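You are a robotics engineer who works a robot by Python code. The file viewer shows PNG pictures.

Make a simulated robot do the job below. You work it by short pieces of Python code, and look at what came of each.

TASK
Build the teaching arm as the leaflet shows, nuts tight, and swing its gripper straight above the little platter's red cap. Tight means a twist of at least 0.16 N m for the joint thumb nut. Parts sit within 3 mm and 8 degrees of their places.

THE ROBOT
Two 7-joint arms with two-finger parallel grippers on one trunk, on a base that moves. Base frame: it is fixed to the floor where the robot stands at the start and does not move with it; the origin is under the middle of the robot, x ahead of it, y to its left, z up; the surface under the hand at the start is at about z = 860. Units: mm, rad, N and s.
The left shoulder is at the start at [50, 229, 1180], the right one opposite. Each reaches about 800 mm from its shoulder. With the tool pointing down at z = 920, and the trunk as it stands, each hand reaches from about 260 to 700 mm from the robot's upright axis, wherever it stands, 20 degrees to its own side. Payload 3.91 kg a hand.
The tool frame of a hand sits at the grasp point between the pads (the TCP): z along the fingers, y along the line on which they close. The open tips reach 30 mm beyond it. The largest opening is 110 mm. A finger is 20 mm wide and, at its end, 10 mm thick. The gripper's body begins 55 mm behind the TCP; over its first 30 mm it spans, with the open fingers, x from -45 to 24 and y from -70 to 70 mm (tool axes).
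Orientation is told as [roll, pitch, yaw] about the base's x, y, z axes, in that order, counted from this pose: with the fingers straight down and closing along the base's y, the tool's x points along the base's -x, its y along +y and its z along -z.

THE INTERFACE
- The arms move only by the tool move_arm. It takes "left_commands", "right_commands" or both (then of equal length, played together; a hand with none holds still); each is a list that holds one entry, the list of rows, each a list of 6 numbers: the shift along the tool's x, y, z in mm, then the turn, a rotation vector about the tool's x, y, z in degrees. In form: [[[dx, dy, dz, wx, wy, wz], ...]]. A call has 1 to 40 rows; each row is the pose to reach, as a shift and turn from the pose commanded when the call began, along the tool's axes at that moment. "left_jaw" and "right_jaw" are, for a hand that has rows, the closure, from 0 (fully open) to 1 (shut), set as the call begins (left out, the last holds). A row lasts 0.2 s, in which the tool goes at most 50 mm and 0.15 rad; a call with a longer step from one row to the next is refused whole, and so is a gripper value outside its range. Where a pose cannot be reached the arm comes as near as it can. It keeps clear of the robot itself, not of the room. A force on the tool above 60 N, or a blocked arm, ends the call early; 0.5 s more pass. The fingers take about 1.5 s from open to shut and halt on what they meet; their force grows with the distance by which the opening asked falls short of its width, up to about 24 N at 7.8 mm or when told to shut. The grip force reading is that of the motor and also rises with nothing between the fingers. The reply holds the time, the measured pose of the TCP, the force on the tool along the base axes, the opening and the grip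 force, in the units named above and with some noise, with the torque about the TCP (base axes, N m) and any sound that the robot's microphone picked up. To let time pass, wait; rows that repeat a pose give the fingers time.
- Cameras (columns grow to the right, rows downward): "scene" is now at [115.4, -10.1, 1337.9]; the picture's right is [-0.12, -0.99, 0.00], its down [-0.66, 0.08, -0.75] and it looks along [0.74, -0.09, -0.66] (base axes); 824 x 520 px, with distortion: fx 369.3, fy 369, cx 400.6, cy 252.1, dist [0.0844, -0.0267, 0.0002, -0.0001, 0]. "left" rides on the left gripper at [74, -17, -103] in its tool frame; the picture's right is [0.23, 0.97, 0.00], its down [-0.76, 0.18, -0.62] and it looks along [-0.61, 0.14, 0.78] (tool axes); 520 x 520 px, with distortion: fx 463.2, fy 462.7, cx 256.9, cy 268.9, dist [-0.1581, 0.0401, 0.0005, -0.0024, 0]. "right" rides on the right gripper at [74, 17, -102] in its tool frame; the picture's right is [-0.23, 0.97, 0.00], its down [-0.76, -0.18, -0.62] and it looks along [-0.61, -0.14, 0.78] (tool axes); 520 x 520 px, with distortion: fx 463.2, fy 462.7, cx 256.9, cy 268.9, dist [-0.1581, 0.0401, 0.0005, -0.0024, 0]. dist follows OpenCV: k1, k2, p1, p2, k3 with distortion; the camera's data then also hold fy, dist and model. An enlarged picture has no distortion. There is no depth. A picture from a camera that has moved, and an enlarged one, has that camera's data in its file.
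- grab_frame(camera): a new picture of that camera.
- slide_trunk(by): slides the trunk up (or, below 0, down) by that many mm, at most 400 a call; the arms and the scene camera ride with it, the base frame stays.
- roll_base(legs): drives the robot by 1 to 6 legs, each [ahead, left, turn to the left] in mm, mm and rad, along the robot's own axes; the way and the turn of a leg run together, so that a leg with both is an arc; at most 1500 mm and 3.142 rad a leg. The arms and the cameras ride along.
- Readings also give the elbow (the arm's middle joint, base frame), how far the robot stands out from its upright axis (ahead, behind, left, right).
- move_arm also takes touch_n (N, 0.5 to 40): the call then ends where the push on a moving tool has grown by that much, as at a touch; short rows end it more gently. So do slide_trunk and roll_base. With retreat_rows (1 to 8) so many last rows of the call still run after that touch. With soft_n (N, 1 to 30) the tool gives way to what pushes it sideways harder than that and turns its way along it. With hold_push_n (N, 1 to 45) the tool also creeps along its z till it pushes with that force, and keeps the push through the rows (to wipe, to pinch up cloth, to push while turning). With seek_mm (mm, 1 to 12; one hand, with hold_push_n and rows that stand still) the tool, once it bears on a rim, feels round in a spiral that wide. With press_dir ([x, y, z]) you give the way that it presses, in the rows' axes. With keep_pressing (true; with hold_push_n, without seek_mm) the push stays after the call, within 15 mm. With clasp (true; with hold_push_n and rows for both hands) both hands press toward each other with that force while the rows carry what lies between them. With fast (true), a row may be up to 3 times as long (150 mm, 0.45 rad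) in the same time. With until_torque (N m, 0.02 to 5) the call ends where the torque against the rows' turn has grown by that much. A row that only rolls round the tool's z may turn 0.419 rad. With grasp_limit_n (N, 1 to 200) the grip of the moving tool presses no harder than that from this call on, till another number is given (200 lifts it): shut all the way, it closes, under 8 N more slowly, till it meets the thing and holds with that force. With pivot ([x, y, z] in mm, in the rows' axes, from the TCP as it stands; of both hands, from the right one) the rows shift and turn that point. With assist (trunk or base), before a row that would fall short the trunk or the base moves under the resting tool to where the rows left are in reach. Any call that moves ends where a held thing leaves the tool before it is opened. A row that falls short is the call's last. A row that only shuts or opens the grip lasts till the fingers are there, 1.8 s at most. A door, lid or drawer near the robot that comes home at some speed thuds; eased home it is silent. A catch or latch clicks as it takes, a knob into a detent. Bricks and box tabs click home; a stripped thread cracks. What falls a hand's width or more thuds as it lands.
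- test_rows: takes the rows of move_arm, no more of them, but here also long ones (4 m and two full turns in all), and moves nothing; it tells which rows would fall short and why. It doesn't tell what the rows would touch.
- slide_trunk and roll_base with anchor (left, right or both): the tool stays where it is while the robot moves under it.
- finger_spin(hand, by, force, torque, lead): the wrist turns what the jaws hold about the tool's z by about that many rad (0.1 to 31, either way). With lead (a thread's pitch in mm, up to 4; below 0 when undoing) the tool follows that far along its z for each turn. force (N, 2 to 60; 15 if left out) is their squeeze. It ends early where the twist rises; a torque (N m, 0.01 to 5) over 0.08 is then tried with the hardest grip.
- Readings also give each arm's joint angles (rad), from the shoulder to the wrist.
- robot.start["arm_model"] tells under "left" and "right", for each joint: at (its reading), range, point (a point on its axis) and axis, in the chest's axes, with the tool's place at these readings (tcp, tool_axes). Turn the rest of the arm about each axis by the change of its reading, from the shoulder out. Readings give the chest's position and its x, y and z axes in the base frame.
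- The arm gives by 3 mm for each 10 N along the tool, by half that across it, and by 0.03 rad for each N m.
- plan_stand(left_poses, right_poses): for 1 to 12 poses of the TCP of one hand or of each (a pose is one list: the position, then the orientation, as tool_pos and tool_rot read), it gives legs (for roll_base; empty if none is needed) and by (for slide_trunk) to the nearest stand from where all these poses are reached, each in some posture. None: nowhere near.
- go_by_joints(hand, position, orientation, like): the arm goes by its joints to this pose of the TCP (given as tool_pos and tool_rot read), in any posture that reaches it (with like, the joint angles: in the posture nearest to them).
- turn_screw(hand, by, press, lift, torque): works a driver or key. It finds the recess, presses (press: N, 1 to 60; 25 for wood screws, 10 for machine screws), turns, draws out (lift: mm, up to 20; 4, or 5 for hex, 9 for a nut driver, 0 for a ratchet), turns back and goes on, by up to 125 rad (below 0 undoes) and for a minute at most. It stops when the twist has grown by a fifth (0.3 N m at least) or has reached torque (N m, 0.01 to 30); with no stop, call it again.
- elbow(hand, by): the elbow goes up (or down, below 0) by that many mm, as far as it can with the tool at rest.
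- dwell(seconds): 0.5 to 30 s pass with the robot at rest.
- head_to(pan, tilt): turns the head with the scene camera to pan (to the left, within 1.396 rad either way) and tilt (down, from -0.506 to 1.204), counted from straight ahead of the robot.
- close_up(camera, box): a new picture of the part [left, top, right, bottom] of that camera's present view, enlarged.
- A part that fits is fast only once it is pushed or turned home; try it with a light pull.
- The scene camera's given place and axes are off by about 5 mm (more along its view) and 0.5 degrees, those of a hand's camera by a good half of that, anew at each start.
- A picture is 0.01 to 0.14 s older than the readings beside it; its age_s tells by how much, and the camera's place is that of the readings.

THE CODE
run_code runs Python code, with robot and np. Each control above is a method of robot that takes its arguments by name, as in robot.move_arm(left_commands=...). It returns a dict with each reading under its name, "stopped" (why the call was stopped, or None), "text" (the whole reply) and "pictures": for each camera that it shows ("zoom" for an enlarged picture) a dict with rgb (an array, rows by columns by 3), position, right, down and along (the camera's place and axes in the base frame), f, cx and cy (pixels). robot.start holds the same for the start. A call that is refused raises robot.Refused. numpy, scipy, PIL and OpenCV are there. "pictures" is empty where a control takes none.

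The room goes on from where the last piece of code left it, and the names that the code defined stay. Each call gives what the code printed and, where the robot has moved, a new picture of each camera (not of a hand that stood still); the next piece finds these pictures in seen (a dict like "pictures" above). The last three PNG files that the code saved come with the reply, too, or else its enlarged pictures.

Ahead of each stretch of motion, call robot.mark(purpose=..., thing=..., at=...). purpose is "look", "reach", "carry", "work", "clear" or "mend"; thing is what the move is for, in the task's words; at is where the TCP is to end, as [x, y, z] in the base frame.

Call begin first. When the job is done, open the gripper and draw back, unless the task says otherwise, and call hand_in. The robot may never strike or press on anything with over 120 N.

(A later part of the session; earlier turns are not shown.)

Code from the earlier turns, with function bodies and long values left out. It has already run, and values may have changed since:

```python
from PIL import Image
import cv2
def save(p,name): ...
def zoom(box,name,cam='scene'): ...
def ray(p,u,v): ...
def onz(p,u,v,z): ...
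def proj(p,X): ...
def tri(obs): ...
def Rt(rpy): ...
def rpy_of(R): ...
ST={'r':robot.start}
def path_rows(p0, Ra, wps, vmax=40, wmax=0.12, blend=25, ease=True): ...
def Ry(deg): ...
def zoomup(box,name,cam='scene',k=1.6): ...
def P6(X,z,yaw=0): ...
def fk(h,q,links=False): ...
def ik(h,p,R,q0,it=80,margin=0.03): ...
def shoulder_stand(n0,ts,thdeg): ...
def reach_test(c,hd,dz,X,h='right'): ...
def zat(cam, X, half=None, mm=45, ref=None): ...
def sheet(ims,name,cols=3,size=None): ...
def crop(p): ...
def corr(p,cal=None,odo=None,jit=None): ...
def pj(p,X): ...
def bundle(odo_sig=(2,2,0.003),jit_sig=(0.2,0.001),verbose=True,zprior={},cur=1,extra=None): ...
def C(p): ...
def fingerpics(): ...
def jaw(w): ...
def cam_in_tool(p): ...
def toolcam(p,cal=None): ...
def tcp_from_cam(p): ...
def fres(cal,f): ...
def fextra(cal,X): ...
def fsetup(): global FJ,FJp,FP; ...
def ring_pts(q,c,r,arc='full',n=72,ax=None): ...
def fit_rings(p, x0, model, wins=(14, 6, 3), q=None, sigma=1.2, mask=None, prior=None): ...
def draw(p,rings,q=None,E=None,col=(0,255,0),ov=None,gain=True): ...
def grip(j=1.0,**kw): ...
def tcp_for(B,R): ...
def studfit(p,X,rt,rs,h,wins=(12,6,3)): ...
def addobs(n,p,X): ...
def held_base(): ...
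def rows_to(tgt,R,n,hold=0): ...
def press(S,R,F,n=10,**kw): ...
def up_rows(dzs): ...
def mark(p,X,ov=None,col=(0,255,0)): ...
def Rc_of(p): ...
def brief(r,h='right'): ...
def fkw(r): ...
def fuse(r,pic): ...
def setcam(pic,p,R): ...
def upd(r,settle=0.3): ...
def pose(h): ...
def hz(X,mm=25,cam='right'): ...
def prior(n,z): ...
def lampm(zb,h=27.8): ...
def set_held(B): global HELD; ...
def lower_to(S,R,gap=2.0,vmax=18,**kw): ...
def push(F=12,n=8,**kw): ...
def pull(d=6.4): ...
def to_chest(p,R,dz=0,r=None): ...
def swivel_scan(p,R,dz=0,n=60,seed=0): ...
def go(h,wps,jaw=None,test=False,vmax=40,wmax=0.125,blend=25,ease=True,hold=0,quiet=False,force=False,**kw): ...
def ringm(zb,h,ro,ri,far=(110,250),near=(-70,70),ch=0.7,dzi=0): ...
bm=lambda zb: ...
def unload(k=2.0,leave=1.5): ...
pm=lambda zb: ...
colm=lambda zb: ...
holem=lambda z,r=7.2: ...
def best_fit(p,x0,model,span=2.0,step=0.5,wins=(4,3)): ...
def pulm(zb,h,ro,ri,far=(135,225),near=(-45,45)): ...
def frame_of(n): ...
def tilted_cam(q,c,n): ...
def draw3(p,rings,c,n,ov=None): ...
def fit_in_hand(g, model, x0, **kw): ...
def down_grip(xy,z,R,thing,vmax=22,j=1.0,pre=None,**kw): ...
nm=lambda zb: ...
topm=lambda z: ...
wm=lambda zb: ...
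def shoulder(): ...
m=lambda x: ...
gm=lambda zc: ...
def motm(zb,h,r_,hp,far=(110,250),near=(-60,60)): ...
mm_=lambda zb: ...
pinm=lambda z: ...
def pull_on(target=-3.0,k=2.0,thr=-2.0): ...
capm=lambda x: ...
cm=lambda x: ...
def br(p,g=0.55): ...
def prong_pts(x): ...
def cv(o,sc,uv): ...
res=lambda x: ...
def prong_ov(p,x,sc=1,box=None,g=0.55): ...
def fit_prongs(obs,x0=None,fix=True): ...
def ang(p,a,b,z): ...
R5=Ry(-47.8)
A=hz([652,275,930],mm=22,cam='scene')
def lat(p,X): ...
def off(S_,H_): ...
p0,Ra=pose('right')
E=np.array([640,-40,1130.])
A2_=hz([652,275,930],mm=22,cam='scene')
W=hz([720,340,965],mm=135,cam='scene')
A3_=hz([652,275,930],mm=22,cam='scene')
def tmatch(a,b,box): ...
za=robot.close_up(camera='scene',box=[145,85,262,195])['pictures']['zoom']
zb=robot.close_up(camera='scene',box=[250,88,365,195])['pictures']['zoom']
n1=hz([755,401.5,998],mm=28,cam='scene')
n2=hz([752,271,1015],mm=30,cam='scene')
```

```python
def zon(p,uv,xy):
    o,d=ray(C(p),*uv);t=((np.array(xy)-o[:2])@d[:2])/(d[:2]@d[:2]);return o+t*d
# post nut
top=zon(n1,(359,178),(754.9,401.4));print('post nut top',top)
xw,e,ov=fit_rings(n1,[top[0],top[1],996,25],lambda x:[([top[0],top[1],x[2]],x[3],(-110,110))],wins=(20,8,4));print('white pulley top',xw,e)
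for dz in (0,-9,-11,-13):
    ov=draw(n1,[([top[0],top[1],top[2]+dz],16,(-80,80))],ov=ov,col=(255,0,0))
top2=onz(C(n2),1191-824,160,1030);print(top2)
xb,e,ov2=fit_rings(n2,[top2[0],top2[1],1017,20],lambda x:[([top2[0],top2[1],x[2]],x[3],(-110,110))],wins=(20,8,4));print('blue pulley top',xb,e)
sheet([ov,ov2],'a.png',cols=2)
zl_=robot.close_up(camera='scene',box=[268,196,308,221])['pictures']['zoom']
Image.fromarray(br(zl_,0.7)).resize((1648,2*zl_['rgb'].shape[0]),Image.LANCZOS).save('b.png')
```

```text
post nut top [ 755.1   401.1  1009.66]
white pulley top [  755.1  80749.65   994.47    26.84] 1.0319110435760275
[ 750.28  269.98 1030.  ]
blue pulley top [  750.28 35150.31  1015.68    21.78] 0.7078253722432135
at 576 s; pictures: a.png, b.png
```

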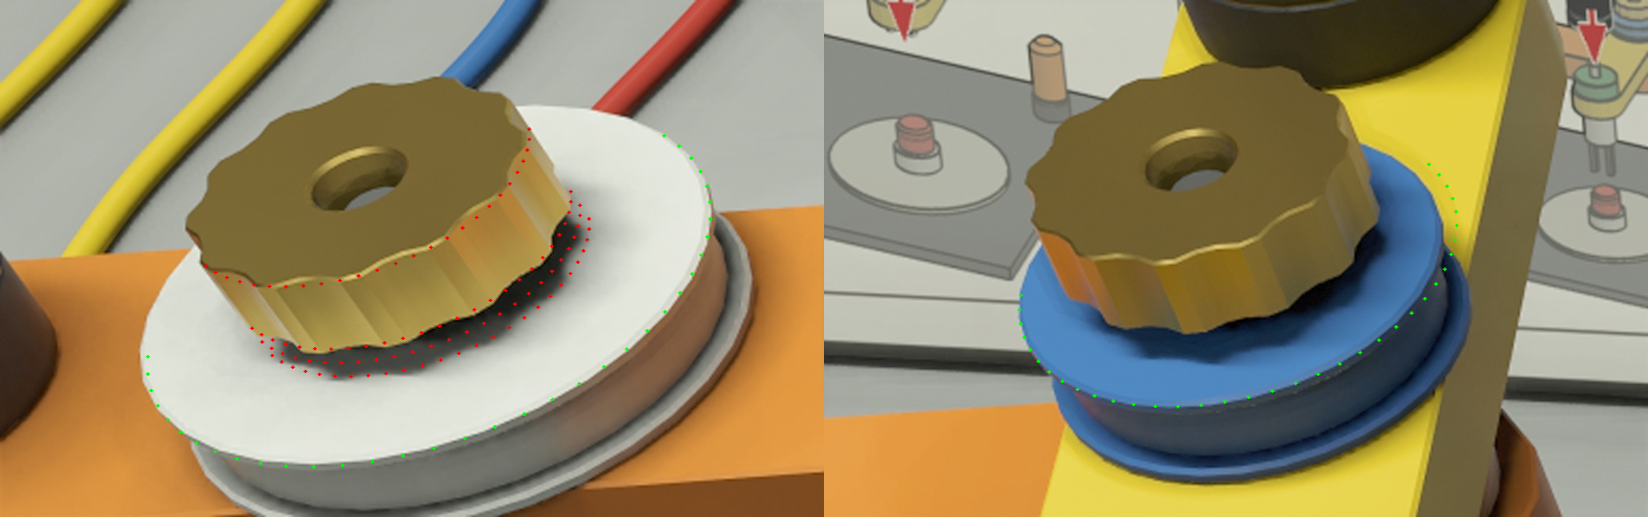

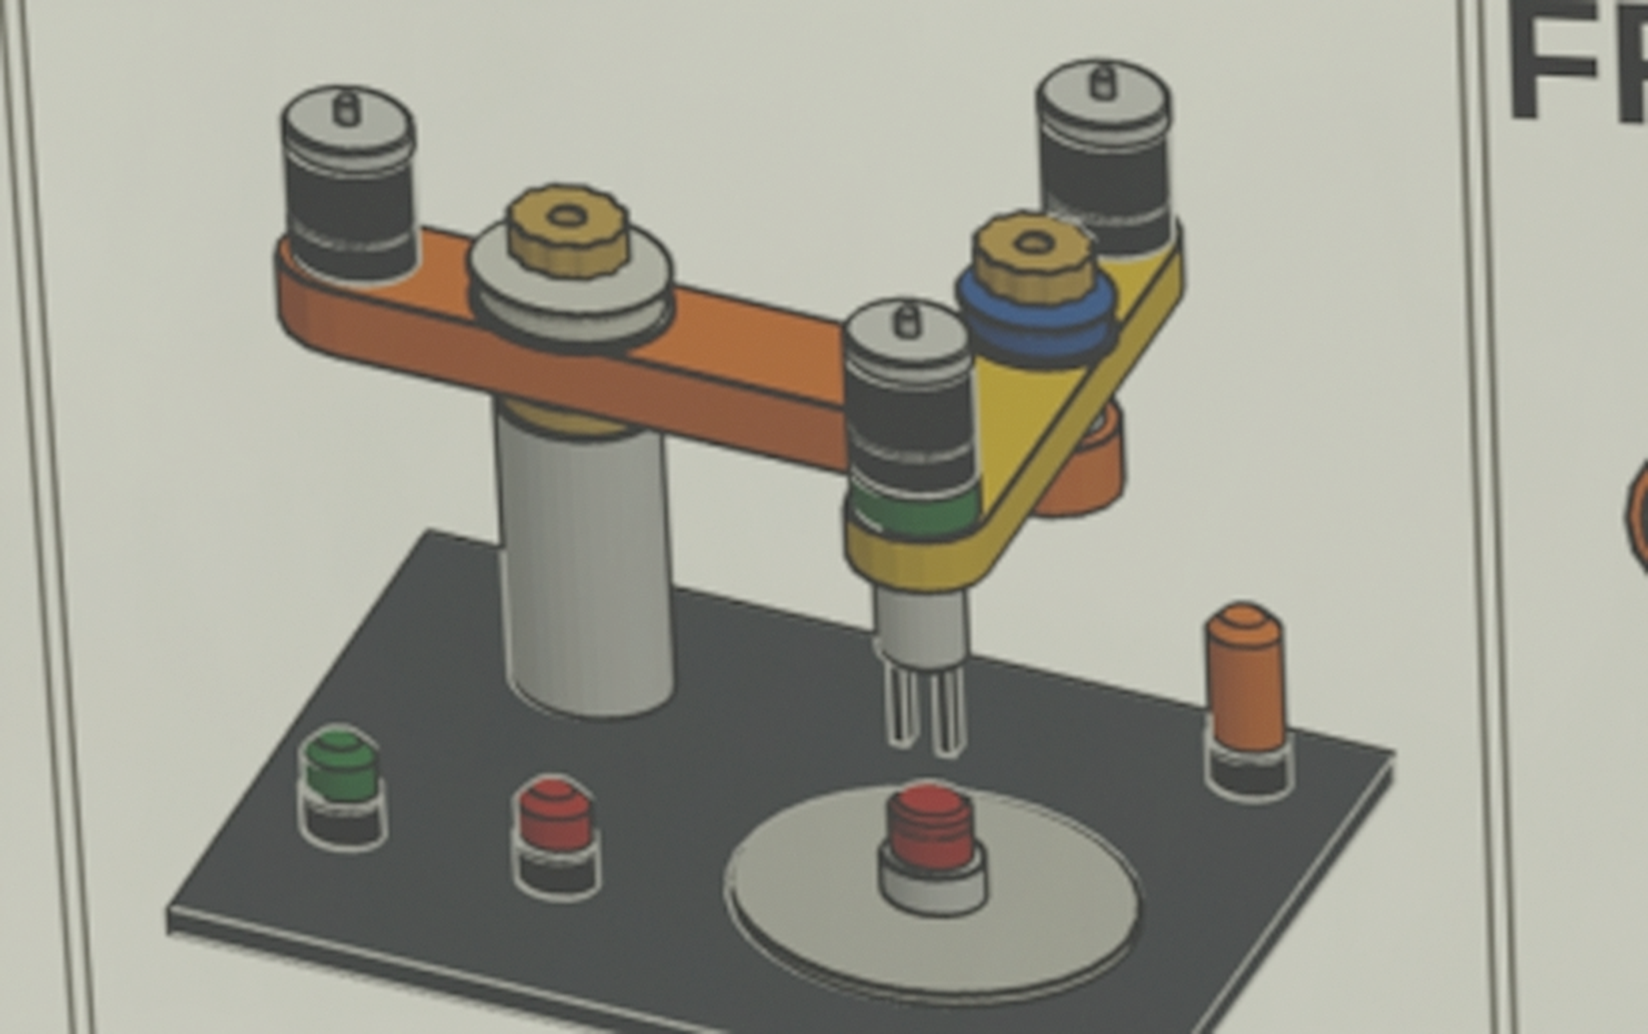

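Request:
hand_in()

```text
Handed in.
```

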